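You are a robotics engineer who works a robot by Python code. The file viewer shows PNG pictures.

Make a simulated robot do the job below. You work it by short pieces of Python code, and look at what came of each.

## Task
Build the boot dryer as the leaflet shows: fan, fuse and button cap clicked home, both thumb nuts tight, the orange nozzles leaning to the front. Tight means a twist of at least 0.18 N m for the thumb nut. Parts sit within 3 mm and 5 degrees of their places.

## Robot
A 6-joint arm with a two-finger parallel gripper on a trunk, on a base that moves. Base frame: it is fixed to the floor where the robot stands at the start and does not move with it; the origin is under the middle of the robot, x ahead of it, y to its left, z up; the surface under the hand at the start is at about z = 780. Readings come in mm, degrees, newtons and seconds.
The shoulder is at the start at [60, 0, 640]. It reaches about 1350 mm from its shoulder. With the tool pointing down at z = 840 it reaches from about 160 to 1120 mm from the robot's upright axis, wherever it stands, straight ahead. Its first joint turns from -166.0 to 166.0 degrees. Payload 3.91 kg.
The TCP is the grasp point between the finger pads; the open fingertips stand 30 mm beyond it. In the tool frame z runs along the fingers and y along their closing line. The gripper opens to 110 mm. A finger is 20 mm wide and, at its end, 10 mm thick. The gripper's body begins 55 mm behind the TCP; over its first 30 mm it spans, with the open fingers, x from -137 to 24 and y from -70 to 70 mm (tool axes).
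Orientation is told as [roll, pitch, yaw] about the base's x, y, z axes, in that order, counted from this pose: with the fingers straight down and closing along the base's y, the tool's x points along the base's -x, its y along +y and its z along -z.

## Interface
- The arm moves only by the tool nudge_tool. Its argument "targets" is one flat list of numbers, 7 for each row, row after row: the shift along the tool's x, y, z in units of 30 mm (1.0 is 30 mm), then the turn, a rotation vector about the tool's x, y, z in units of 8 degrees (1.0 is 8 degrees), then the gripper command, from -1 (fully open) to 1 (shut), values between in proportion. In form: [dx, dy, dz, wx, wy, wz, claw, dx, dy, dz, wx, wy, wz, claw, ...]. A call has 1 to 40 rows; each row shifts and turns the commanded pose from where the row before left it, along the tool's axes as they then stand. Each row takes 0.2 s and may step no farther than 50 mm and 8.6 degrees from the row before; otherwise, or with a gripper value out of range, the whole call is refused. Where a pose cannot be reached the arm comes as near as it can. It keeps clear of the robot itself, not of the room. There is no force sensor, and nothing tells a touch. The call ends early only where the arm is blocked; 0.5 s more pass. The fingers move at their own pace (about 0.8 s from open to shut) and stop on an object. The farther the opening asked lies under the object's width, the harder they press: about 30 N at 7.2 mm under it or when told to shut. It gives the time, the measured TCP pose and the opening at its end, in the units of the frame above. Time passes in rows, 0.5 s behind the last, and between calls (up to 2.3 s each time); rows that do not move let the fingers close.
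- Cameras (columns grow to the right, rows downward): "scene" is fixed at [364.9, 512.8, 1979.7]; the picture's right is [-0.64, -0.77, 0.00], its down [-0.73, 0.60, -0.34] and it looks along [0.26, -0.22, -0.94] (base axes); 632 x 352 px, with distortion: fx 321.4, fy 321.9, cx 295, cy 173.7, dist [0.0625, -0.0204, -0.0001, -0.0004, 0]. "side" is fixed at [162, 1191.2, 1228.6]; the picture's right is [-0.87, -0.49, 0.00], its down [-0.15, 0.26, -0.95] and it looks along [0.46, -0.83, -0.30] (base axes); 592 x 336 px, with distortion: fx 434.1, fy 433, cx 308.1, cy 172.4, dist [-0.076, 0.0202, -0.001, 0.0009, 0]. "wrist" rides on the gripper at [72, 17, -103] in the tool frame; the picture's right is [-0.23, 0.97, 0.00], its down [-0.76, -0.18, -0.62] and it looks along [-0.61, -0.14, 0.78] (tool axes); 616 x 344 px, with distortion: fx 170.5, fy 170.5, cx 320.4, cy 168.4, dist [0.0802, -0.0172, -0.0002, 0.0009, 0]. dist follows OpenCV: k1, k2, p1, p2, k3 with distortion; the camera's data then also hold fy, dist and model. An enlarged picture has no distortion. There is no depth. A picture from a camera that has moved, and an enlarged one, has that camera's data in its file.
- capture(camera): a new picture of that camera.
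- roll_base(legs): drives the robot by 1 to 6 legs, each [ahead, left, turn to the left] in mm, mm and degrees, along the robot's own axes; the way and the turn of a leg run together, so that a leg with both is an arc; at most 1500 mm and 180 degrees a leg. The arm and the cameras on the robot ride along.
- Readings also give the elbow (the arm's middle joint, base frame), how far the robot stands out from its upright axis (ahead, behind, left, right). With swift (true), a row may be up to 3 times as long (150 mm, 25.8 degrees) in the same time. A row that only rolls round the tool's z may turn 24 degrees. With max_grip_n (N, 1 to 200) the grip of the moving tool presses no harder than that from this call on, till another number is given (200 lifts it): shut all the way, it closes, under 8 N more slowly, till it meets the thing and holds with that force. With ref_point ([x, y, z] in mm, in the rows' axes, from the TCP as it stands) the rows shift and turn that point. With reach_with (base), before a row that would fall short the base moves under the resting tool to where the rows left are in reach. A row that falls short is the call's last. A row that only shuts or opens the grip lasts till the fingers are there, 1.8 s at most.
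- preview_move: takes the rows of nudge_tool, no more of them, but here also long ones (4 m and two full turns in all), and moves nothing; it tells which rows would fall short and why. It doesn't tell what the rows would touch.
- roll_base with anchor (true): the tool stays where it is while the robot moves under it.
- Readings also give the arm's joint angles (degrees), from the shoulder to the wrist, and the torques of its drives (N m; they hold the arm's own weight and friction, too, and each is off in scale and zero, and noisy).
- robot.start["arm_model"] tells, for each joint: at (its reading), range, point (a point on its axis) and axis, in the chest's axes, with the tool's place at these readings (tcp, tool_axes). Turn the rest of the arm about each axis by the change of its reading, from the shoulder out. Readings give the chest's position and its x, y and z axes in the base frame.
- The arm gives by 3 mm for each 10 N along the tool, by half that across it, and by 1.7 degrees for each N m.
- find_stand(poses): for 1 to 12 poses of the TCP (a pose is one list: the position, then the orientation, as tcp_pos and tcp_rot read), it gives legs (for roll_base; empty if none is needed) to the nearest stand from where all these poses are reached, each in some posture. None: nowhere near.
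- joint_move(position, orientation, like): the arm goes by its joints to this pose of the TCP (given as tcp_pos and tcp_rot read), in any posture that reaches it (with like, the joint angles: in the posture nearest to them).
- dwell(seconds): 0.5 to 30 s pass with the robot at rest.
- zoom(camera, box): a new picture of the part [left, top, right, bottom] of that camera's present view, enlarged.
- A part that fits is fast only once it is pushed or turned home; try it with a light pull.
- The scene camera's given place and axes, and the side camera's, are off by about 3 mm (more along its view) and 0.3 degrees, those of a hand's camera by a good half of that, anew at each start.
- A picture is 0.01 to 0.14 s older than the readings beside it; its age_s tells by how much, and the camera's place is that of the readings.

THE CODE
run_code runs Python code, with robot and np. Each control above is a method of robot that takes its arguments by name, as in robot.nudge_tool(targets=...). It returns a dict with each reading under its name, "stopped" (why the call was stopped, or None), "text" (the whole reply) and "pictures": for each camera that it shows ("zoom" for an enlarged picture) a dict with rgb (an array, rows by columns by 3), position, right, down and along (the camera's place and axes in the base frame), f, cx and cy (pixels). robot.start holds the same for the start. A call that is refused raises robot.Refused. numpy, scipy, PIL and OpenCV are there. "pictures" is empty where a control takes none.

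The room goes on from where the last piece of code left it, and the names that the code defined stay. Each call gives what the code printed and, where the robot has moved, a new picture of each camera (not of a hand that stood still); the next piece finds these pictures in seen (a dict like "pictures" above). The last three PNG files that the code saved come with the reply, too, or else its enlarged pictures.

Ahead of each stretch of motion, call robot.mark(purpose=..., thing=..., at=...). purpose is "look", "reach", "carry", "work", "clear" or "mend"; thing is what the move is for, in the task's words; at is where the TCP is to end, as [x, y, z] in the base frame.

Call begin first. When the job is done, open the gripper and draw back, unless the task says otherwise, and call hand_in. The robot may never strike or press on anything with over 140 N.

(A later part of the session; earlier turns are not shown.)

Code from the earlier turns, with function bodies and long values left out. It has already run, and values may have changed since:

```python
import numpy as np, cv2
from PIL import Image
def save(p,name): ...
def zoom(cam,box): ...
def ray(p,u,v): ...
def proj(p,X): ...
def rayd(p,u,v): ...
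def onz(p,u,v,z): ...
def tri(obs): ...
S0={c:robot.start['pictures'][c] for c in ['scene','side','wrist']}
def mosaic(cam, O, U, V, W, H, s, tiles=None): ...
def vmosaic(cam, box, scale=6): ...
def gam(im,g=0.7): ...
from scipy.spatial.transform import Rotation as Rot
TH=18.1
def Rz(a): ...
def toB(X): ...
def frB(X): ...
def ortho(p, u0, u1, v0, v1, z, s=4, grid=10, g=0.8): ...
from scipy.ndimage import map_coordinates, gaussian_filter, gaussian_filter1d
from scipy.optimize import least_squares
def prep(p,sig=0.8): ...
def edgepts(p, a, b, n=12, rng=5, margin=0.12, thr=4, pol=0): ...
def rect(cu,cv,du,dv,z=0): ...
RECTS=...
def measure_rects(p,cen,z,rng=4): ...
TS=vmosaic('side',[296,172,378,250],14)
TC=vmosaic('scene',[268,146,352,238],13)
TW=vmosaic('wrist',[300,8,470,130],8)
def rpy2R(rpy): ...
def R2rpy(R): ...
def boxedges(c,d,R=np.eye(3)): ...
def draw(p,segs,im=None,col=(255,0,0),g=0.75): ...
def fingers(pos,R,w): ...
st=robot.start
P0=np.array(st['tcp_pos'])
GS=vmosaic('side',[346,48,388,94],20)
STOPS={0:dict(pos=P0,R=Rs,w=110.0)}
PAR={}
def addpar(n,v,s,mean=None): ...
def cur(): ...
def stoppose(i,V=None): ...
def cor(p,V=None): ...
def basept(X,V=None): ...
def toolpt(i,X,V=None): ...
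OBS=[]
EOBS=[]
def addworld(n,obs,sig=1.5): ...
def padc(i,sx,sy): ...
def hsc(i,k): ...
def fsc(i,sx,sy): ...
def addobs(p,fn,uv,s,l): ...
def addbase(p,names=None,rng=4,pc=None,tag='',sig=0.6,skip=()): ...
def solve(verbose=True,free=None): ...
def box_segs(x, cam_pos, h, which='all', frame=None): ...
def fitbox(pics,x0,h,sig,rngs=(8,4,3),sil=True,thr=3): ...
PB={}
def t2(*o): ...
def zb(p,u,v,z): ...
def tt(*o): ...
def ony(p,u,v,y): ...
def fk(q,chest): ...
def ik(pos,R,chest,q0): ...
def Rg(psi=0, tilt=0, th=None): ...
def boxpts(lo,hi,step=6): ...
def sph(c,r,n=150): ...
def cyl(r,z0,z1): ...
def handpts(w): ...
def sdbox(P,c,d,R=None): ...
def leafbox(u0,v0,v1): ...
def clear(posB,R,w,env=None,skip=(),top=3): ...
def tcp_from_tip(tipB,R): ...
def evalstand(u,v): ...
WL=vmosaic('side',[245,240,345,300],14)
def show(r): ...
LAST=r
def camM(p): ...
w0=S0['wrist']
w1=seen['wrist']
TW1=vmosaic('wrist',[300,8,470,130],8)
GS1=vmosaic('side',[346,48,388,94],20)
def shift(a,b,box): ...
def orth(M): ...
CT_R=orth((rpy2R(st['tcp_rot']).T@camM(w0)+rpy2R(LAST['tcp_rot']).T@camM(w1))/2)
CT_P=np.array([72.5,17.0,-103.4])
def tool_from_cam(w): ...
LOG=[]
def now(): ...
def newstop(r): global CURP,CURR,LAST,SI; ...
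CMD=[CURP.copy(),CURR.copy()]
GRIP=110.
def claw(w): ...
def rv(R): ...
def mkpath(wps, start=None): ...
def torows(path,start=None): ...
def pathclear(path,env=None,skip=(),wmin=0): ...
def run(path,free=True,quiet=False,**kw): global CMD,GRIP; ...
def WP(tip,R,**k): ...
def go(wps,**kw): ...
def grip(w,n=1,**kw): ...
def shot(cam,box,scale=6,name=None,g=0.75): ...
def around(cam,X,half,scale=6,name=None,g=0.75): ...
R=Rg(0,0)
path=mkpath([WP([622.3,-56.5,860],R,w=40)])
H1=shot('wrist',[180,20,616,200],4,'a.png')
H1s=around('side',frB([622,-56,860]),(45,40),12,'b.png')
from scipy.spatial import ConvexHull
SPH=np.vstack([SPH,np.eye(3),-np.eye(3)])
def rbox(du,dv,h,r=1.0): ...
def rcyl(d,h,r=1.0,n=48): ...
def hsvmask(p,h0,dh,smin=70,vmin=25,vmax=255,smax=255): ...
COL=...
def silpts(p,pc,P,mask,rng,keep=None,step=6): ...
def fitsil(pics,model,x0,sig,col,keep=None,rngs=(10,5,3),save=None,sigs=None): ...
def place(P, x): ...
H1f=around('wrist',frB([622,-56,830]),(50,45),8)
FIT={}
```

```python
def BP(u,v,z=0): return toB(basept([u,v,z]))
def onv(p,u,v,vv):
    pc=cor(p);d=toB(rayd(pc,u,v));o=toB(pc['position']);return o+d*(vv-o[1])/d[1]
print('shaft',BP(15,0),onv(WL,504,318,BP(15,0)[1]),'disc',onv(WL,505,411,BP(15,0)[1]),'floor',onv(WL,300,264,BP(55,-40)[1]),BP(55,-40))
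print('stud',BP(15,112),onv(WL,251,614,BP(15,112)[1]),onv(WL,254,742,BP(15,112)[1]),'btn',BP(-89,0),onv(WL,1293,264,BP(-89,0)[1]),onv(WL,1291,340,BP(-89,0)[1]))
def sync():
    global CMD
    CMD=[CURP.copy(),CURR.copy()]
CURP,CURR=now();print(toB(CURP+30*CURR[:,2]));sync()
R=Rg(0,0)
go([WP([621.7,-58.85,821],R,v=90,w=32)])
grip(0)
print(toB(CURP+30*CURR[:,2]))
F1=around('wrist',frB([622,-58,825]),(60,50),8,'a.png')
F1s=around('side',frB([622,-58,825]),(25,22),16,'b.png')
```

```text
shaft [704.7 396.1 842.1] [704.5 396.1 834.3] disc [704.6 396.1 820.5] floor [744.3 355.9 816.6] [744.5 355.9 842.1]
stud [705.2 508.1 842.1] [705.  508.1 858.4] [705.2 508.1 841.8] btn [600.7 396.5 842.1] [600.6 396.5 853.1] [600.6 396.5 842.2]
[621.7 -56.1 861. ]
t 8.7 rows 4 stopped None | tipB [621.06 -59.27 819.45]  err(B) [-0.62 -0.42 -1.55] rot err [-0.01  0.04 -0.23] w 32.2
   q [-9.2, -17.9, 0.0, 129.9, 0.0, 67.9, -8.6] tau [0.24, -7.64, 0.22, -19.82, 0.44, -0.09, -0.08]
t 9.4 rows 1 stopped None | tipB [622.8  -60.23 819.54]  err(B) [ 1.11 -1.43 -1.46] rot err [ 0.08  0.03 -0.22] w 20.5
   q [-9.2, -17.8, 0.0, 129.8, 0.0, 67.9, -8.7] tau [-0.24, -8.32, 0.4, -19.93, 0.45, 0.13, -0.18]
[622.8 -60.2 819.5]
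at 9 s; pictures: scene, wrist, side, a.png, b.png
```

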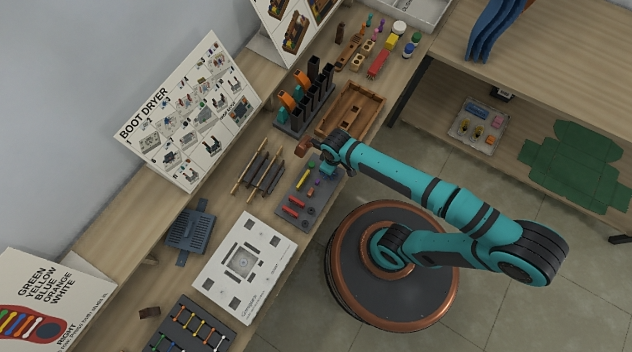

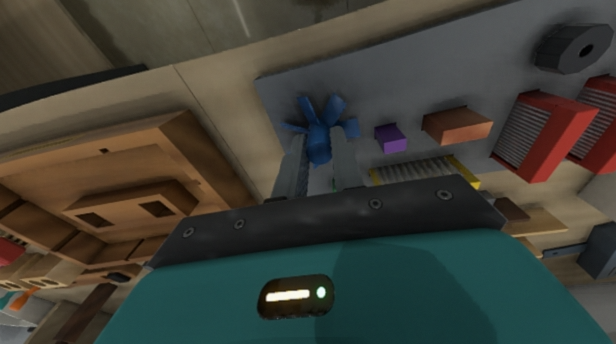

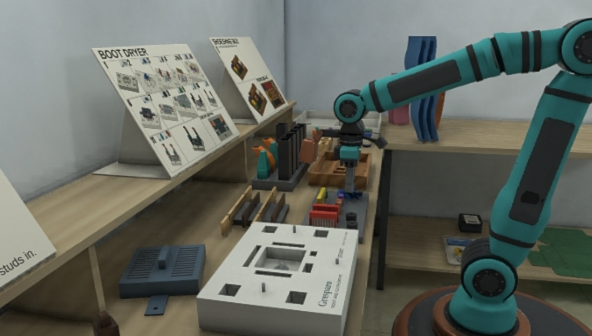

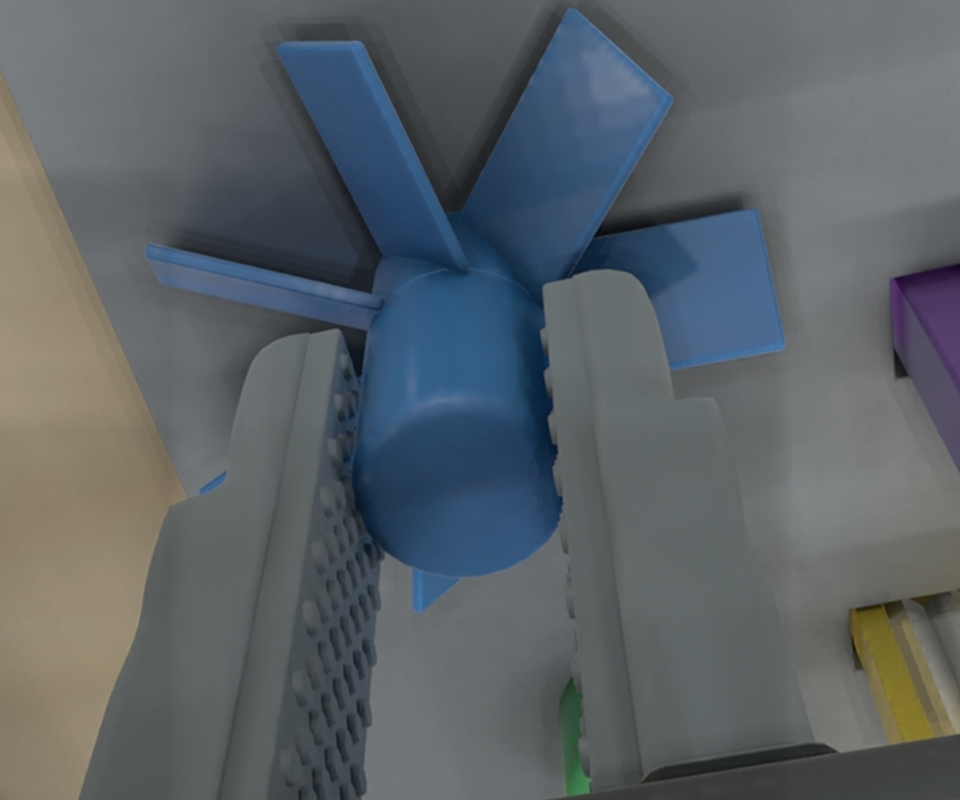

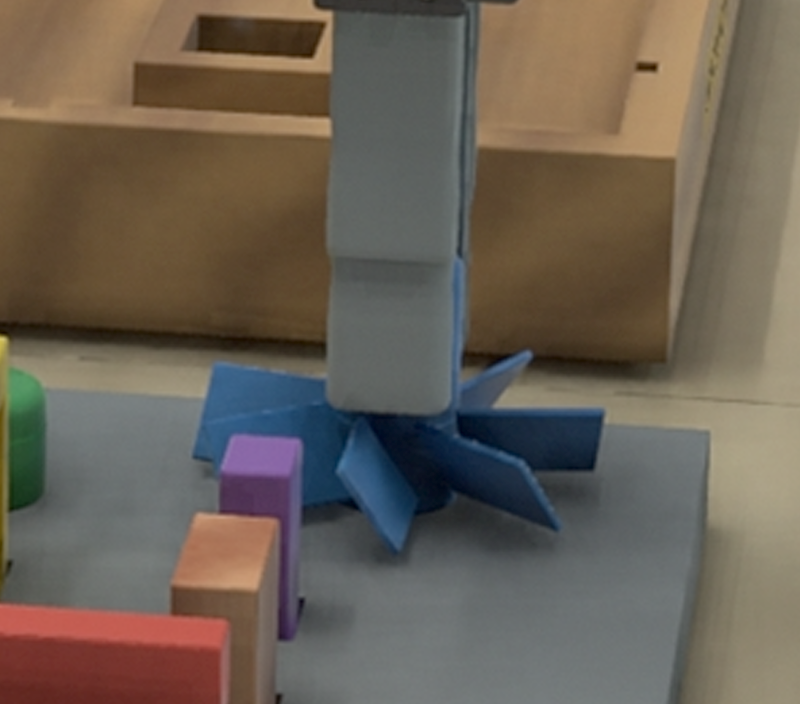

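```python
F2=shot('wrist',[240,20,616,200],4,'a.png')
for n,c,d in[('red1','red',(64,12)),('purple','purple',(11.65,17.1)),('brown','brown',(14,32))]:
    print(n,FIT[n][:3]);
    for p in (H1,F2): fitsil([p],lambda x:place(rbox(*d,45,1.0),[x[0],x[1],FIT[n][2],0]),FIT[n][:2],[2,2],c,keep=lambda X:X[2]>803,rngs=(10,5,3))
with np.printoptions(precision=2):
    print(np.array(LOG))
    pc=cor(F1s)
    print(proj(pc,toolpt(SI,[10,10.25+8,30])),proj(pc,toolpt(SI,[-10,10.25+8,30])))
    print(toB(onz(cor(F2),100,100,798)))
```

```text
red1 [663.9 112.3 839.2]
[663.88 112.31] +- [0.04 0.04] [(74, 0.09)]
[663.75 110.21] +- [0.04 0.05] [(102, 0.21)]
purple [639.3   2.5 827.7]
[639.34   2.56] +- [0.05 0.04] [(28, 0.03)]
[639.04   1.06] +- [0.06 0.05] [(36, 0.07)]
brown [639.1  52.2 829.4]
[639.15  52.23] +- [0.04 0.05] [(49, 0.04)]
[638.99  50.42] +- [0.04 0.05] [(66, 0.05)]
[[-0.25 -0.25  0.29  0.    0.01  0.04]
 [-1.38  0.35  0.16  0.04 -0.1   0.17]
 [-1.27 -0.12 -1.65 -0.11 -0.14 -0.03]
 [-0.32  0.42  0.24 -0.02  0.07 -0.12]]
[443.   416.46] [327.23 408.98]
[548.08 -83.61 798.  ]
at 9 s; pictures: a.png
```

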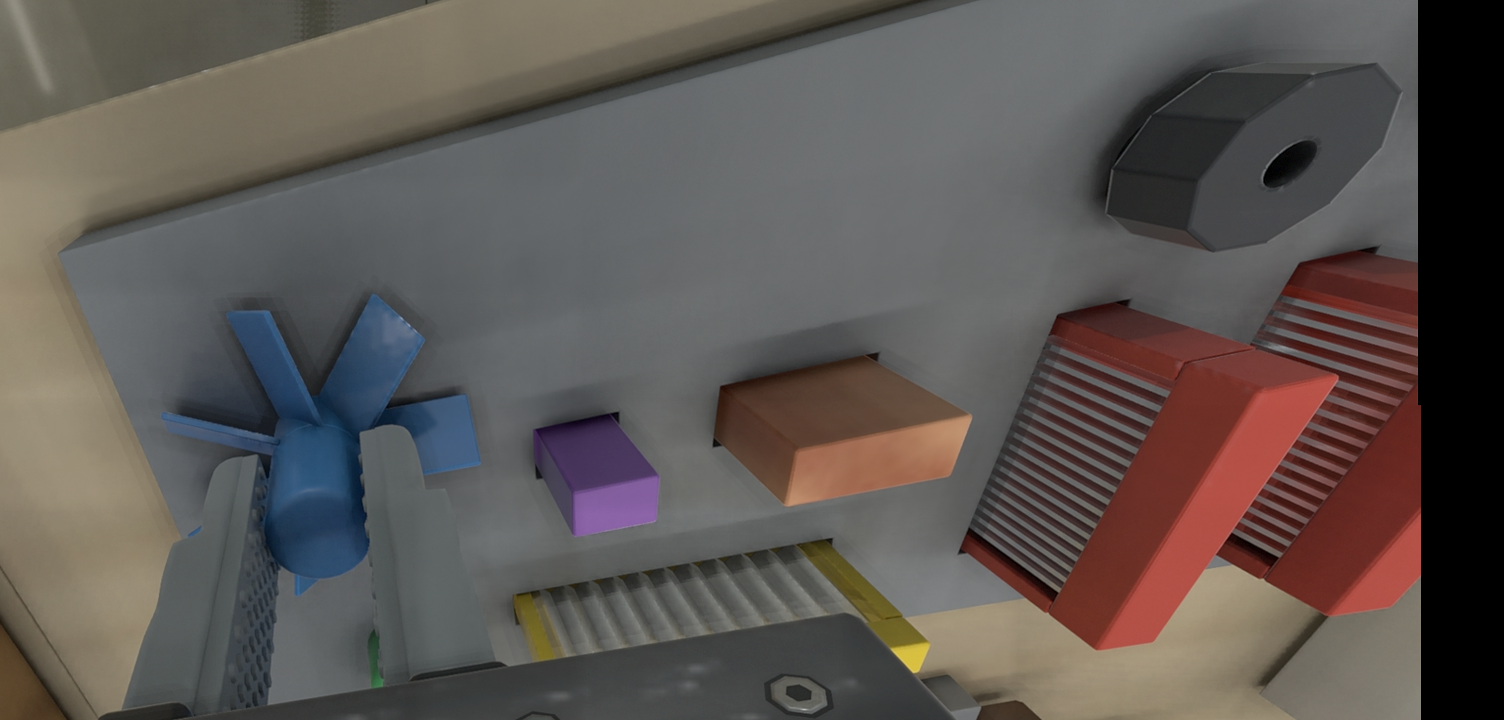

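```python
CT_P=np.array([72.4,17.0,-103.3])
def cor(p,V=None):
    V=V or cur();c=V[p['cam']]
    if p['cam']=='wrist':
        tp,R=stoppose(p['stop'],V);M=R@CT_R;pos=tp+R@CT_P
    else: M=orth(camM(p));pos=np.array(p['position'],float)
    pos=pos+M@c[:3];M=M@Rot.from_rotvec(np.radians(c[3:])).as_matrix()
    q=dict(p);q.update(position=pos,right=M[:,0],down=M[:,1],along=M[:,2]);return q
# undo the sync
CMD=[CMD[0]-frB([-0.6,0.3,0.96]),Rot.from_rotvec(-np.radians(frB([0.14,0,0.17]))).as_matrix()@CMD[1]]
ERR=[]
def newstop(r):
    global SI,CURP,CURR,LAST
    LAST=r;p1,R1=now();p2,R2=np.array(r['tcp_pos']),rpy2R(r['tcp_rot'])
    CURP=(p1+p2)/2;CURR=orth(R1+R2);SI=max(STOPS)+1
    STOPS[SI]=dict(pos=CURP,R=CURR,w=r['width'],cmd=(CMD[0].copy(),CMD[1].copy()))
    ERR.append(np.r_[SI,toB(CURP-CMD[0]),np.degrees(toB(rv(CURR@CMD[1].T)))])
def usestop(i,s=(.45,.45,.45,.07,.07,.07)):
    if 'stop%d'%i not in PAR: addpar('stop%d'%i,np.zeros(6),s)
STOPS[0]['pos']=(STOPS[0]['pos']+P0)/2
usestop(0,(.35,.35,.35,.05,.05,.05));usestop(2,(.6,.6,.6,.08,.08,.08))
R=Rg(0,0,17.9)
b=BP(15,0)
path=mkpath([WP([622,-58.9,885],Rg(0,0),v=150,b=1),WP([b[0],b[1],908],R,v=230,b=1),WP([b[0],b[1],866],R,v=90)])
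print(len(path),pathclear(path),[toB(p+30*R_[:,2]).round() for p,R_,w in path][3::3])
robot.mark(purpose='carry',thing='fan',at=tcp_from_tip([b[0],b[1],843],R).tolist())
run(path)
W1=shot('wrist',[40,12,600,215],3,'a.png')
S1=around('side',basept([15,0,10]),(60,40),10,'b.png')
```

```text
17 [(24.0, 'fingers', 'base'), (36.1, 'fingers', 'tray'), (52.6, 'fingers', 'bench'), (79.0, 'fingers', 'shoebox')] [array([628., -27., 887.]), array([652., 105., 893.]), array([676., 239., 900.]), array([700., 370., 907.]), array([705., 396., 874.])]
t 13.9 rows 17 stopped None | tipB [705.04 396.09 866.47]  err(B) [0.37 0.02 0.47] rot err [0.   0.08 0.06] w 20.5
   q [-58.4, 2.8, 0.0, 105.4, 0.0, 71.7, 40.6] tau [-1.03, -30.07, 0.91, -20.4, 0.35, 0.16, -0.24]
at 14 s; pictures: scene, wrist, side, a.png, b.png
```

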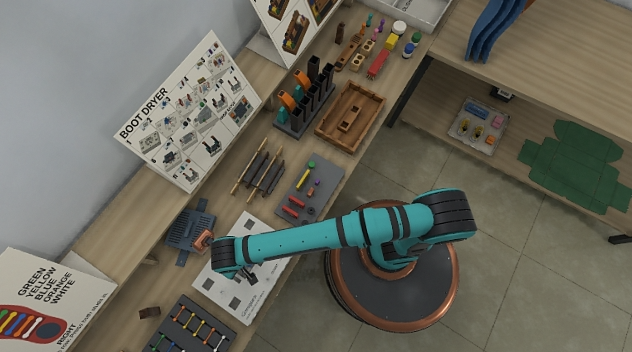

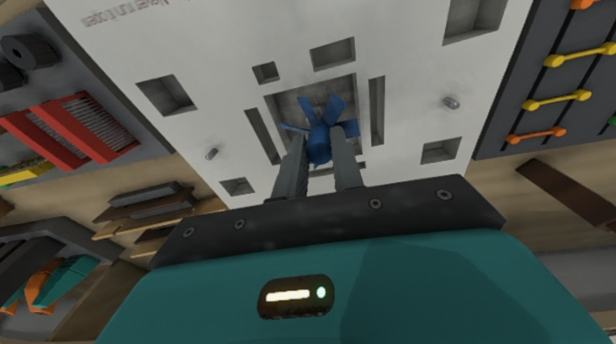

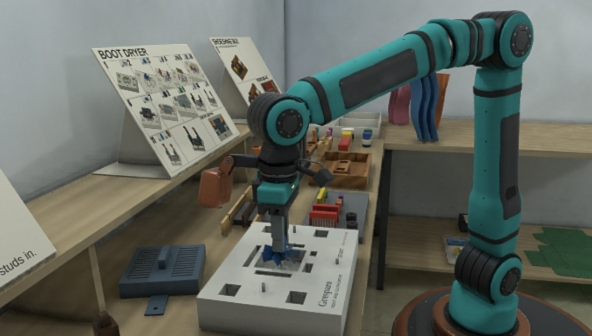

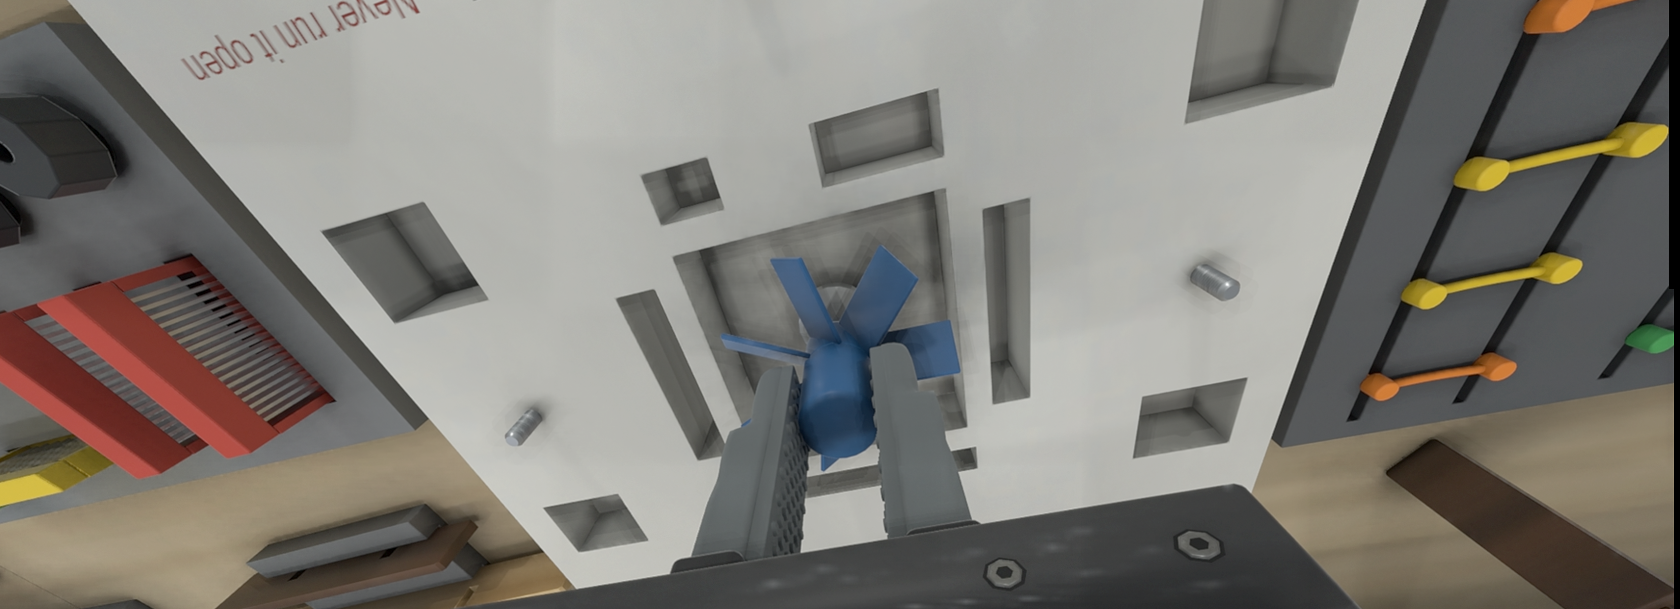

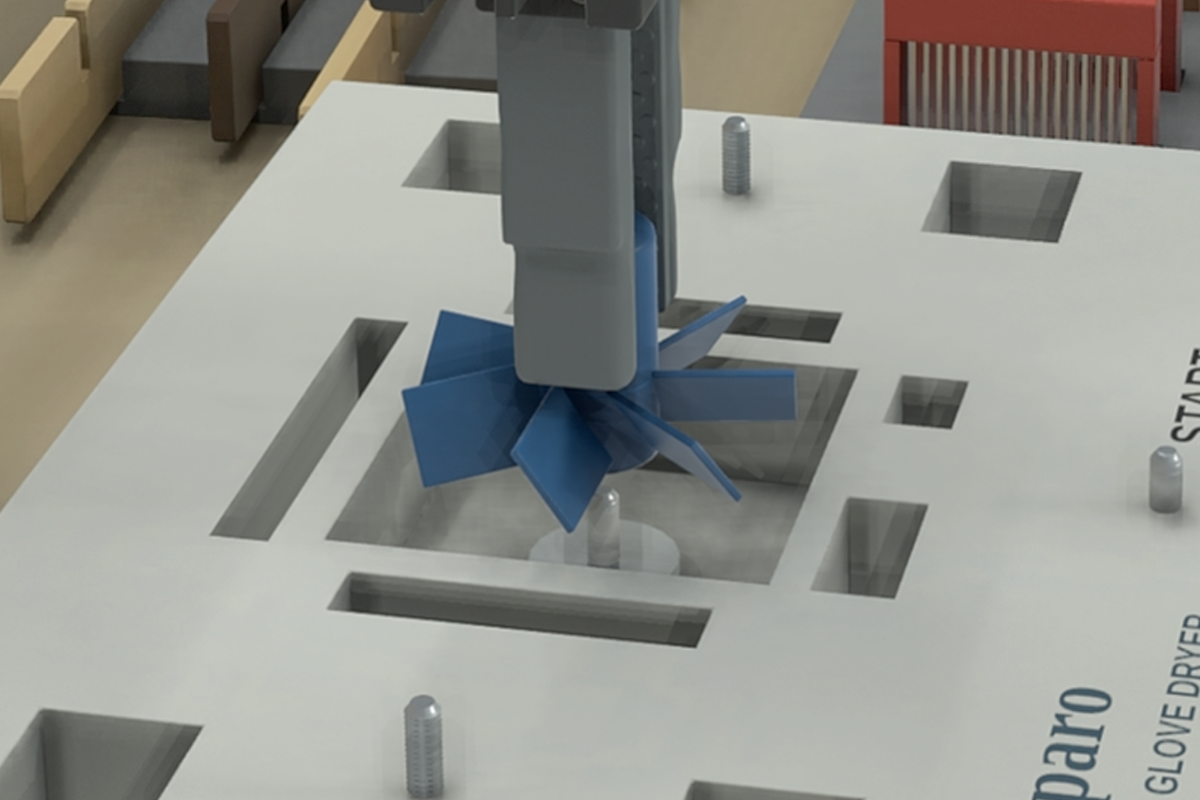

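```python
def baseedges(p,pc,names=None,rng=6,n=10,V=None):
    g=prep(p);gray=g.mean(2);hh,ww=gray.shape;out=[]
    sat=(g.max(2)-g.min(2))/np.maximum(gray,1)
    ref=np.percentile(gray[(sat<0.12)&(gray>20)],90)
    ss=np.arange(-rng-3,rng+3.01,0.25)
    for k,r in RECTS.items():
        if names and k not in names: continue
        Q=rect(*r)
        for i in range(4):
            seg=Q[[i,(i+1)%4]];pts_=[]
            nin=np.array([[1,0,0],[0,-1,0],[-1,0,0],[0,1,0]][i],float)*(-1 if k=='top' else 1) # toward the white top
            for t in np.linspace(0.12,0.88,n*(3 if k=='top' else 1)):
                X=seg[0]+t*(seg[1]-seg[0]);W_=basept(np.array([X,X+(seg[1]-seg[0])*0.01,X+nin]),V)
                if (W_[0]-pc['position'])@pc['along']<30: continue
                q=proj(pc,W_);d=q[1]-q[0];d/=np.linalg.norm(d);nn=np.array([-d[1],d[0]])
                if nn@(q[2]-q[0])>0: nn=-nn
                Qp=q[0]+ss[:,None]*nn
                if Qp.min()<4 or Qp[:,0].max()>ww-5 or Qp[:,1].max()>hh-5: continue
                pr=sum(map_coordinates(gray,[Qp[:,1]+o*d[1],Qp[:,0]+o*d[0]],order=1) for o in(-1,0,1))/3
                sa=map_coordinates(sat,[Qp[:,1],Qp[:,0]],order=1)
                if pr[:6].mean()<0.78*ref or sa[:6].mean()>0.13 or pr.min()<8: continue
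                dp=-np.gradient(gaussian_filter1d(pr,2),0.25)
                c=[j for j in range(5,len(ss)-5) if dp[j]>=dp[j-1] and dp[j]>dp[j+1] and dp[j]>max(3,0.4*dp.max())]
                if not c: continue
                j=c[0];off=0.5*(dp[j-1]-dp[j+1])/(dp[j-1]-2*dp[j]+dp[j+1])
                pts_.append(q[0]+nn*(ss[j]+0.25*off))
            if len(pts_)>=3: out.append((k+str(i),seg,np.array(pts_)))
    return out
def locate(ps,what=None,rngs=(8,4,2.5),add=False,save=None,names=None):
    # fits the stop's pose (wrist pictures) or the base's pose (fixed cameras) to the base's edges
    if not isinstance(ps,list): ps=[ps]
    what=what or 'stop%d'%ps[0]['stop']
    if what.startswith('stop'): usestop(ps[0]['stop'])
    x=PAR[what][0].copy();x0=PAR[what][1].copy() if what!='base' else x.copy();sg=PAR[what][2]*1.5 if what!='base' else np.array([2,2,.05,1])
    def VV(x): V=cur();V[what]=x;return V
    for rng in rngs:
        E=[baseedges(p,cor(p,VV(x)),names,rng,V=VV(x)) for p in ps]
        def raw(x):
            V=VV(x);r=[]
            for p,Ep in zip(ps,E):
                pc=cor(p,V)
                for l,seg,e in Ep:
                    q=proj(pc,basept(seg,V));d=q[1]-q[0];d/=np.linalg.norm(d);r.append((e-q[0])@np.array([-d[1],d[0]]))
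            return np.concatenate(r)
        def res(x):
            r=raw(x);return np.r_[(x-x0)/sg,np.sign(r)*np.sqrt(np.log1p((r/0.6)**2))*0.6/1.0]
        s=least_squares(res,x);x=s.x
    r=raw(x)
    with np.printoptions(precision=2): print(what,x,'+-',np.sqrt(np.diag(np.linalg.inv(s.jac.T@s.jac))),'n',len(r),'med',np.median(np.abs(r)).round(2))
    if what!='base' or add: PAR[what][0]=x
    if what.startswith('stop'):
        tp,R=stoppose(ps[0]['stop']);c=STOPS[ps[0]['stop']].get('cmd')
        if c:
            with np.printoptions(precision=2): print('  seen tip',toB(tp+30*R[:,2]),' minus cmd',toB(tp+30*R[:,2]-c[0]-30*c[1][:,2]),np.degrees(toB(rv(R@c[1].T))))
        if add:
            for p,Ep in zip(ps,E):
                for l,seg,e in Ep: EOBS.append((p,(lambda V,seg=seg:basept(seg,V)),e,0.6*np.sqrt(len(e)/2),l))
    if save:
        p=ps[0];im=draw(cor(p,VV(x)),[basept(seg,VV(x)) for l,seg,e in E[0]])
        for l,seg,e in E[0]:
            for a in e: cv2.circle(im,(int(round(a[0])),int(round(a[1]))),1,(0,255,0),-1)
        Image.fromarray(im).save(save)
    return x
locate(W1,add=True,save='a.png');locate(S1,'base')
solve()
W1f=around('wrist',frB([705,396,875]),(50,45),8)
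xf=fitsil([W1f,S1],lambda x:place(rcyl(21.9,26,1.5),x[:3]),[704.7,396.1,888],[3,3,1],'blue',keep=lambda X:X[2]>868,save='b.png')
print(BP(15,0));locate(W1)
```

```text
stop5 [-0.87  1.   -0.11 -0.04 -0.06  0.02] +- [0.05 0.05 0.04 0.02 0.04 0.02] n 387 med 0.2
  seen tip [704.54 397.28 866.36]  minus cmd [-0.17  1.21  0.36] [-0.06  0.04  0.08]
base [689.67 396.24 842.14  17.87] +- [0.03 0.09 0.05 0.02] n 335 med 0.25
scene [ 1.52  0.73 -6.56  0.    0.02  0.16] +- [1.33 1.42 0.79 0.07 0.07 0.06]
side [ 1.23 -2.85 -4.21  0.05  0.19  0.09] +- [1.07 0.7  0.59 0.03 0.06 0.04]
wrist [ 0.36 -0.45  0.63  0.09  0.01 -0.  ] +- [0.15 0.28 0.44 0.06 0.05 0.05]
base [690.04 395.37 842.01  17.87] +- [0.43 0.41 0.49 0.06]
pad [ 9.73  0.77 30.03] +- [0.16 0.18 0.3 ]
hs [ 23.54  25.23  45.89 -64.26] +- [0.2  0.2  0.28 0.38]
fs [  5.52  16.23 -48.83] +- [0.11 0.5  0.41]
w_trayBR [ 719.81 -103.02  797.65]
w_trayFR [ 569.84 -102.27  798.23]
w_trayFL [569.89 186.86 798.25]
w_trayBL [718.78 186.91 797.8 ]
w_nut1 [601.51 111.05 820.14]
w_nut2 [594.85 164.11 820.04]
w_rackFL [ 801.   -119.11  811.07]
w_rackBL [ 928.58 -120.88  811.18]
w_cvholeR [972.1  297.89 783.85]
w_cvFR [891.95 315.14 812.67]
stop0 [ 0.12 -0.15  0.17 -0.    0.04 -0.02] +- [0.31 0.31 0.29 0.04 0.05 0.04]
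stop2 [ 0.18 -0.23 -0.26  0.   -0.05 -0.03] +- [0.34 0.39 0.34 0.07 0.08 0.07]
stop5 [-0.24  0.44 -0.23  0.   -0.02  0.01] +- [0.42 0.39 0.34 0.05 0.06 0.05]
  res pad wrist 0 [1.84 4.26]
  res padS side 0 [-5.16  0.12]
cost 43.15136469060891
[705.3  396.29 887.37] +- [0.11 0.08 0.15] [(41, 0.06), (20, 0.27)]
[705.  395.3 842. ]
stop5 [-0.22  0.45 -0.24 -0.   -0.01  0.02] +- [0.05 0.05 0.04 0.02 0.04 0.02] n 387 med 0.2
  seen tip [704.97 396.59 866.23]  minus cmd [0.26 0.52 0.23] [-0.    0.07  0.08]
at 14 s; pictures: a.png, b.png
```

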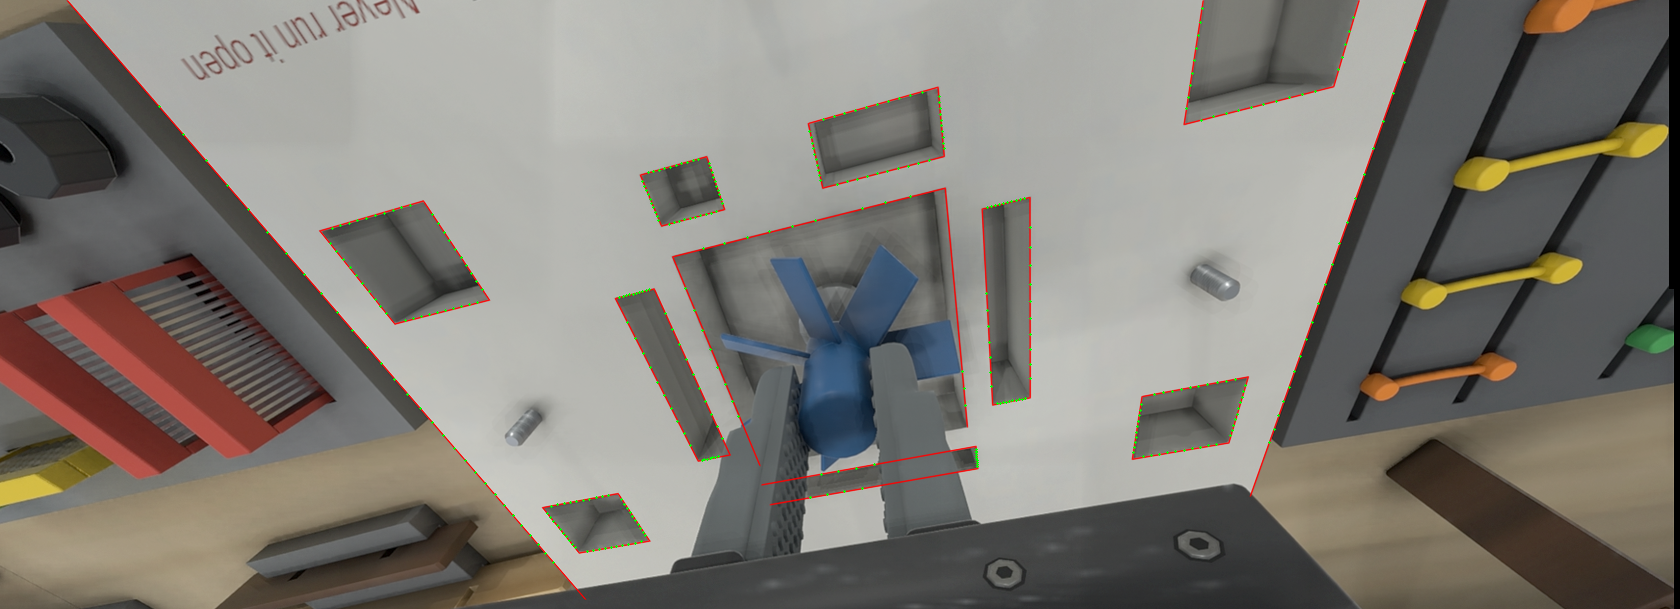

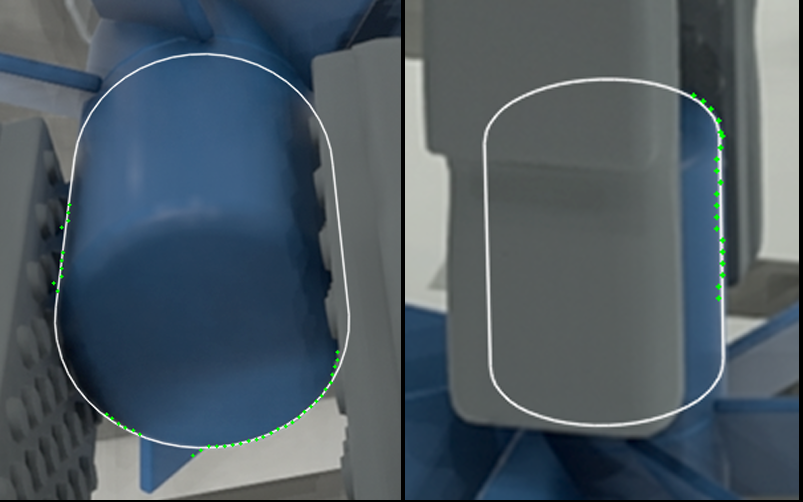

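```python
def RP(d,dyaw=0,rot=None,**k):
    # waypoint relative to the present commanded pose; d in the bench frame, turns about the fingertip
    R=Rz(dyaw)@CMD[1]
    if rot is not None: R=Rot.from_rotvec(np.radians(frB(rot))).as_matrix()@R
    return dict(p=CMD[0]+30*CMD[1][:,2]+frB(d)-30*R[:,2],R=R,**k)
def wshot(name=None,scale=3): return shot('wrist',[40,12,600,215],scale,name)
robot.mark(purpose='work',thing='fan',at=(CMD[0]+frB([-0.3,-1,-23])).tolist())
go([RP([-0.3,-1.0,-5],v=30,b=1),RP([-0.3,-1.0,-23-7],v=30)])
W2=wshot('a.png');locate(W2)
S2=around('side',basept([15,0,10]),(60,40),10,'b.png');locate(S2,'base')
W2f=around('wrist',frB([705,396,852]),(50,45),8)
xf=fitsil([W2f,S2],lambda x:place(rcyl(21.9,26,1.5),x[:3]),[705,395.3,865],[.5,.5,3],'blue',keep=lambda X:X[2]>846)
```

```text
t 15.7 rows 8 stopped None | tipB [704.56 396.25 842.08]  err(B) [0.14 1.12 6.08] rot err [ 0.12 -0.01  0.07] w 20.5
   q [-58.4, 3.2, 0.0, 107.4, 0.0, 69.1, 40.5] tau [0.23, -21.83, 0.81, -11.65, 0.5, 0.73, -0.16]
stop6 [ 0.58 -0.65  0.68 -0.   -0.04  0.01] +- [0.03 0.04 0.03 0.02 0.03 0.02] n 362 med 0.21
  seen tip [704.93 395.45 842.76]  minus cmd [0.52 0.38 6.76] [ 0.11 -0.05  0.08]
base [689.84 395.39 842.04  17.85] +- [0.03 0.09 0.05 0.02] n 332 med 0.28
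[705.22 395.38 863.65] +- [0.11 0.07 0.16] [(44, 0.06), (18, 0.11)]
at 16 s; pictures: scene, wrist, side, a.png, b.png
```

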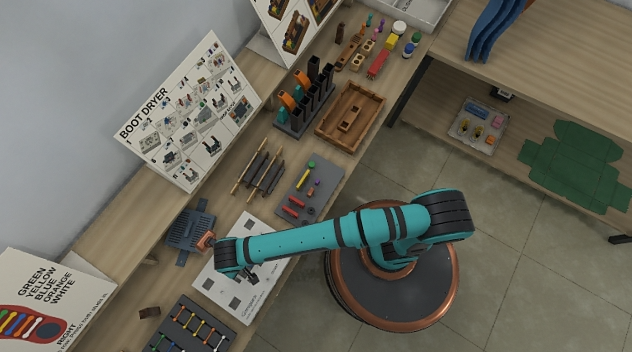

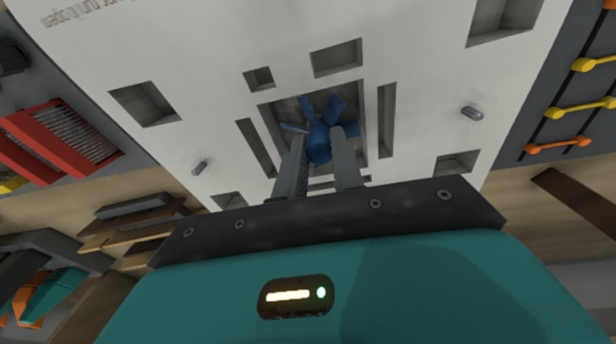

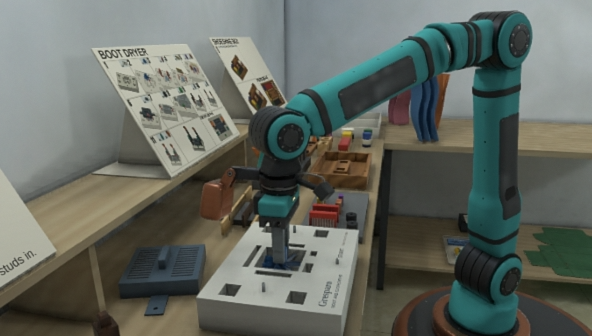

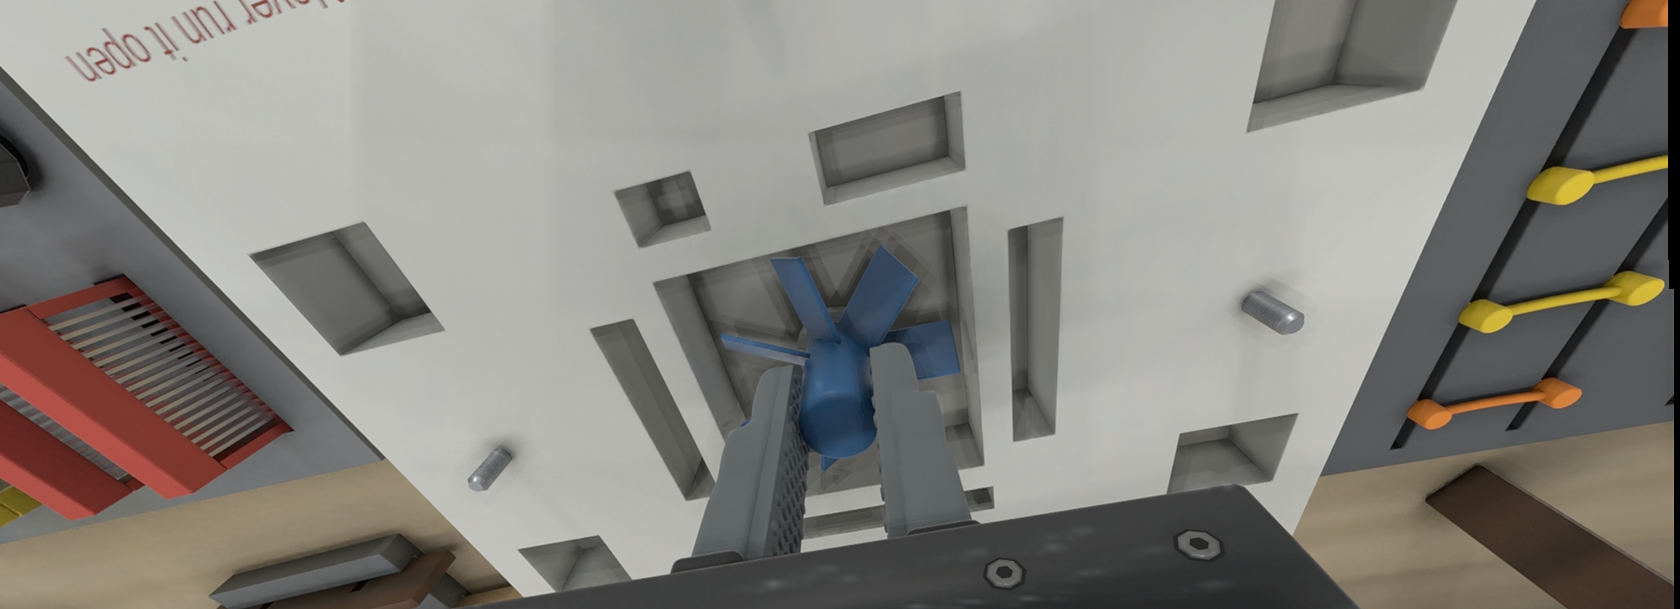

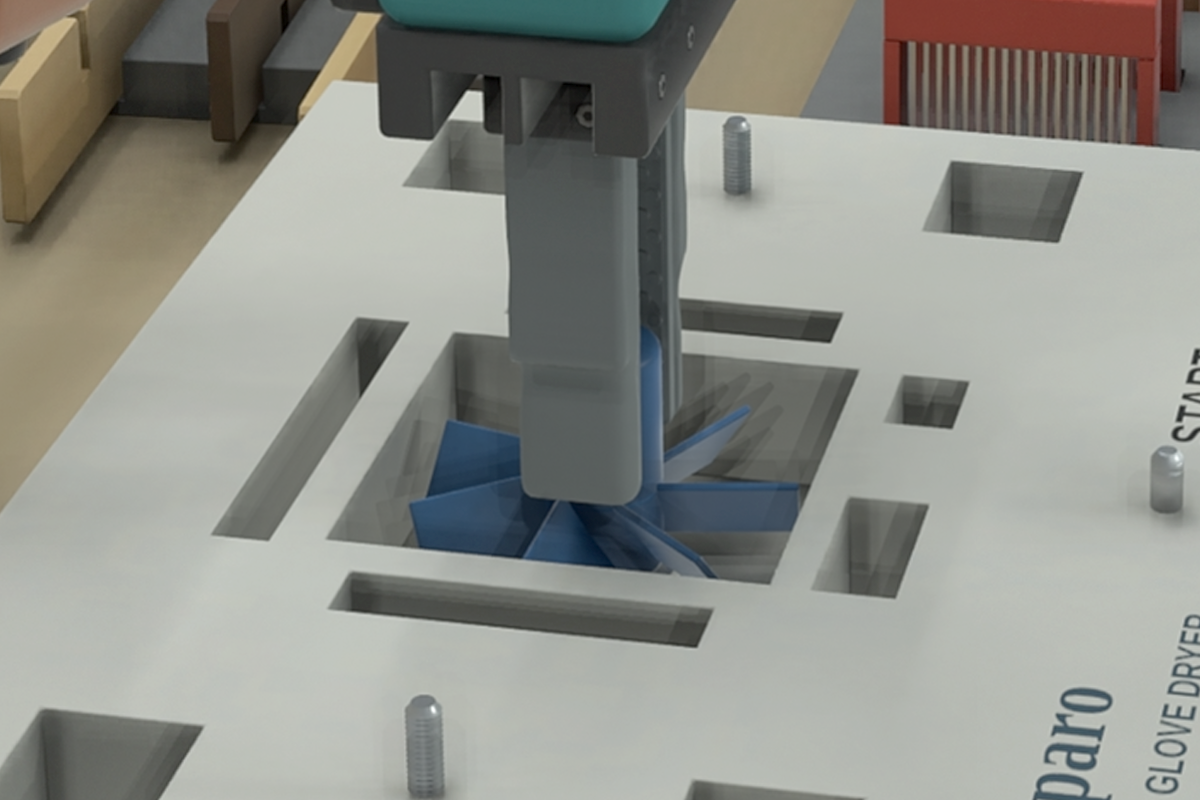

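```python
go([RP([0,0,2.0],v=20)])
W3=wshot();locate(W3)
tp,Rr=stoppose(SI);lag=(tp-CMD[0])[2]
print('lag',lag)
if lag>3.5:
    go([RP([0,0,lag+1.8],v=20)])
    W3=wshot();locate(W3)
W2f=around('wrist',frB([705,396,852]),(50,45),8)
S2=around('side',basept([15,0,10]),(60,40),10,'b.png');locate(S2,'base')
xf=fitsil([W2f,S2],lambda x:place(rcyl(21.9,26,1.5),x[:3]),[705,395.3,865],[.5,.5,3],'blue',keep=lambda X:X[2]>846)
```

```text
t 16.3 rows 2 stopped None | tipB [704.54 396.24 842.07]  err(B) [0.13 1.11 4.07] rot err [ 0.12 -0.    0.07] w 20.5
   q [-58.4, 3.3, 0.0, 107.4, 0.0, 69.1, 40.5] tau [-0.03, -23.79, 0.16, -14.06, 0.36, 0.94, -0.13]
stop7 [ 0.6  -0.65  0.69 -0.   -0.03  0.01] +- [0.03 0.04 0.03 0.02 0.03 0.02] n 371 med 0.21
  seen tip [704.93 395.44 842.76]  minus cmd [0.52 0.37 4.76] [ 0.11 -0.03  0.09]
lag 4.764259808514112
t 17.1 rows 3 stopped None | tipB [704.55 396.3  842.1 ]  err(B) [ 0.18  1.18 -2.46] rot err [0.11 0.06 0.08] w 20.5
   q [-58.4, 3.2, 0.0, 107.5, 0.0, 69.1, 40.5] tau [-0.21, -32.99, 0.73, -20.96, 0.3, 0.72, -0.14]
stop8 [ 0.61 -0.68  0.64 -0.   -0.07  0.01] +- [0.03 0.04 0.03 0.02 0.03 0.02] n 371 med 0.2
  seen tip [704.95 395.45 842.74]  minus cmd [ 0.55  0.38 -1.82] [ 0.08 -0.    0.09]
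base [689.84 395.39 842.04  17.85] +- [0.03 0.09 0.05 0.02] n 331 med 0.28
[705.24 395.39 863.66] +- [0.11 0.07 0.16] [(44, 0.06), (18, 0.12)]
at 17 s; pictures: scene, wrist, side, b.png
```

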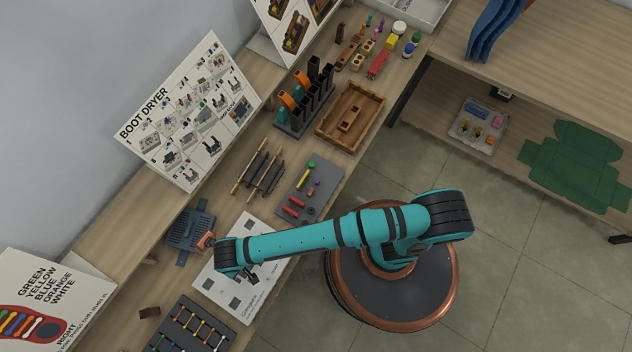

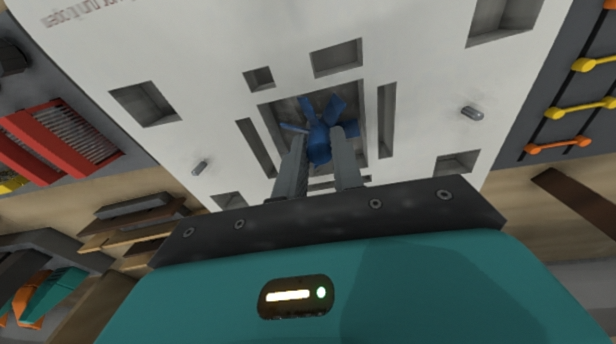

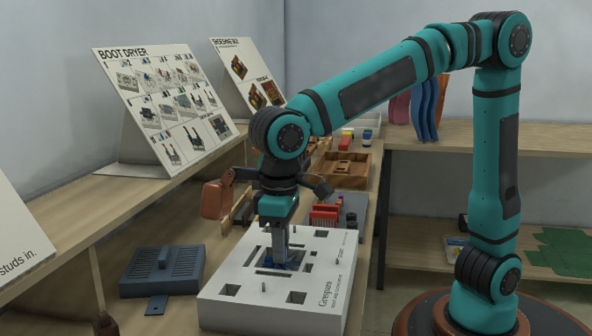

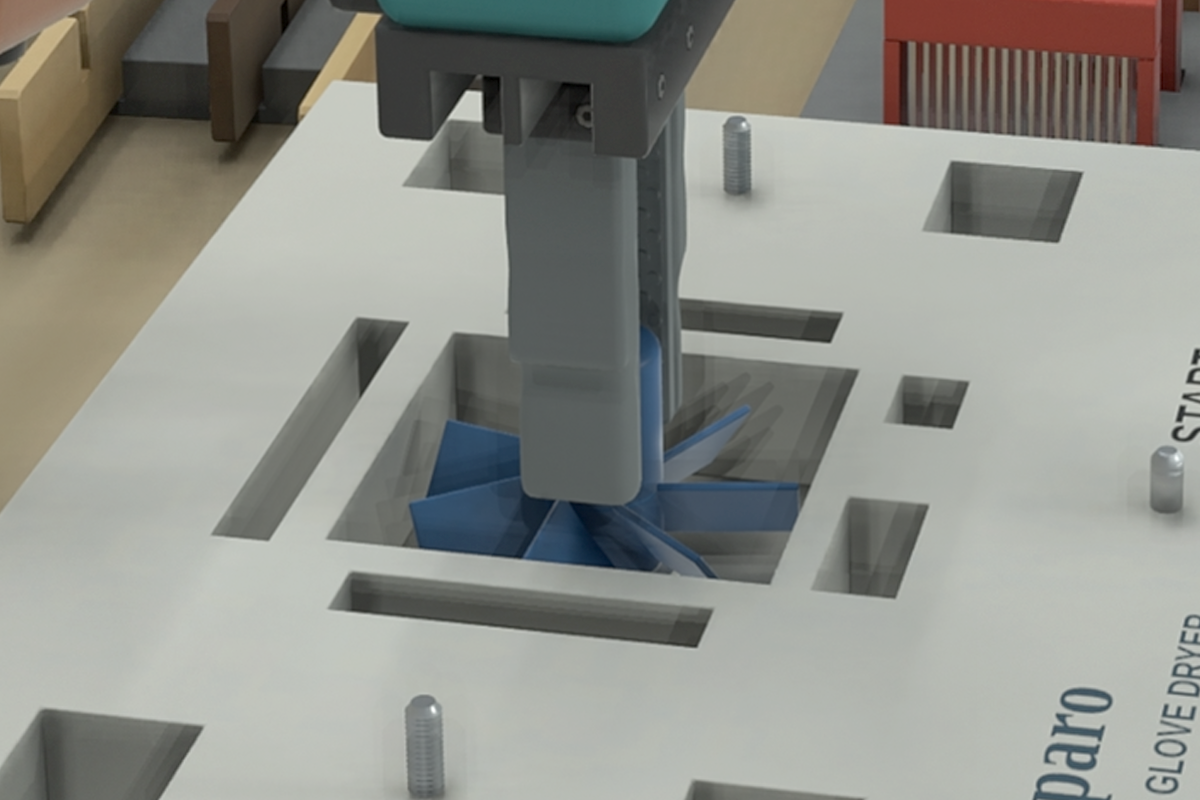

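```python
for n,c,d in[('red1','red',(64,12)),('red2','red',(64,12)),('yel','yel',(10,84)),('purple','purple',(12,18)),('brown','brown',(14,32))]:
    print(n,end=' ');FIT[n]=fitsil([H1,TW,TS,TC],lambda x:place(rbox(x[4],x[5],45,1.0),x[:4]),list(FIT[n][:3])+[0,*d],[2,2,2,1,.5,.5],c,keep=lambda X:X[2]>803,rngs=(6,4,3))
PAR['base'][0]=locate(S2,'base');PAR['base'][0][2]=842.0
OFF=np.array([0.2,0.4,0.2])  # seen minus commanded, bench frame
def WT_(tip,R,**k): return WP(np.array(tip,float)-OFF,R,**k)
def tipB(): return toB(CMD[0]+30*CMD[1][:,2])+OFF
def at(tip,R): return tcp_from_tip(tip,R).round(1).tolist()
f=FIT['red2'];Rt=Rg(0,0,18.1)
robot.mark(purpose='clear',thing='fan',at=(CMD[0]+[0,0,45]).tolist())
t=tipB()
run(mkpath([RP([0,0,-1.8],v=20,w=32)])+[(CMD[0]-[0,0,1.8],CMD[1],32.)],quiet=True)
robot.mark(purpose='reach',thing='red plate',at=at([f[0],f[1],f[2]-15],Rt))
path=mkpath([WT_([t[0],t[1],885],CMD[1],v=150,b=1),WT_([f[0],f[1],875],Rt,v=230,b=1,w=26),WT_([f[0],f[1],f[2]-15],Rt,v=100)])
print(pathclear(path),[toB(p+30*R_[:,2]).round() for p,R_,w in path])
run(path);grip(0)
G=around('wrist',frB([f[0],f[1],820]),(70,75),6,'a.png')
```

```text
red1 [664.22 111.74 838.7    0.58  64.33  12.23] +- [0.04 0.05 0.08 0.11 0.1  0.09] [(74, 0.2), (76, 0.19), (87, 0.39), (54, 0.16)]
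red2 [664.22 156.79 838.68   0.45  64.17  12.09] +- [0.03 0.05 0.06 0.12 0.09 0.09] [(104, 0.15), (86, 0.12), (42, 0.07), (54, 0.09)]
yel [689.83  27.63 838.39   0.49  10.02  82.92] +- [0.07 0.07 0.1  0.09 0.13 0.14] [(59, 0.12), (80, 0.18), (62, 0.15), (62, 0.11)]
purple [639.59   2.   827.24   0.74  11.83  17.25] +- [0.07 0.04 0.14 0.44 0.1  0.07] [(29, 0.14), (27, 0.11), (39, 0.21), (24, 0.43)]
brown [639.5   51.83 829.03   1.03  13.91  31.77] +- [0.05 0.05 0.11 0.29 0.11 0.08] [(49, 0.09), (44, 0.13), (32, 0.27), (33, 0.2)]
base [689.84 395.39 842.04  17.85] +- [0.03 0.09 0.05 0.02] n 331 med 0.28
t 17.8 rows 3 stopped None | tipB [703.85 395.06 843.99]  err(B) [-0.54 -0.05  1.22] rot err [0.06 0.04 0.04] w 31.8
[(14.5, 'fingers', 'base'), (26.0, 'fingers', 'tray'), (42.5, 'fingers', 'bench'), (74.6, 'housing', 'base')] [array([704., 395., 857.]), array([704., 392., 881.]), array([701., 373., 884.]), array([694., 336., 882.]), array([687., 293., 881.]), array([680., 249., 879.]), array([672., 206., 877.]), array([667., 172., 875.]), array([664., 157., 867.]), array([664., 156., 849.]), array([664., 156., 831.]), array([664., 156., 823.])]
t 20.8 rows 12 stopped None | tipB [663.49 155.66 825.34]  err(B) [-0.51 -0.83  1.85] rot err [0.18 0.03 0.15] w 26.2
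   q [-38.0, -11.4, 0.0, 124.2, 0.2, 67.1, 19.7] tau [-1.05, -13.36, 0.12, -20.02, 0.31, -0.13, -0.14]
t 21.3 rows 1 stopped None | tipB [663.08 156.05 825.17]  err(B) [-0.87 -0.45  1.68] rot err [0.21 0.13 0.26] w 11.0
   q [-38.1, -11.4, 0.0, 124.2, 0.1, 67.2, 19.8] tau [-0.03, -13.89, 0.16, -19.91, 0.5, -0.13, -0.1]
at 21 s; pictures: scene, wrist, side, a.png
```

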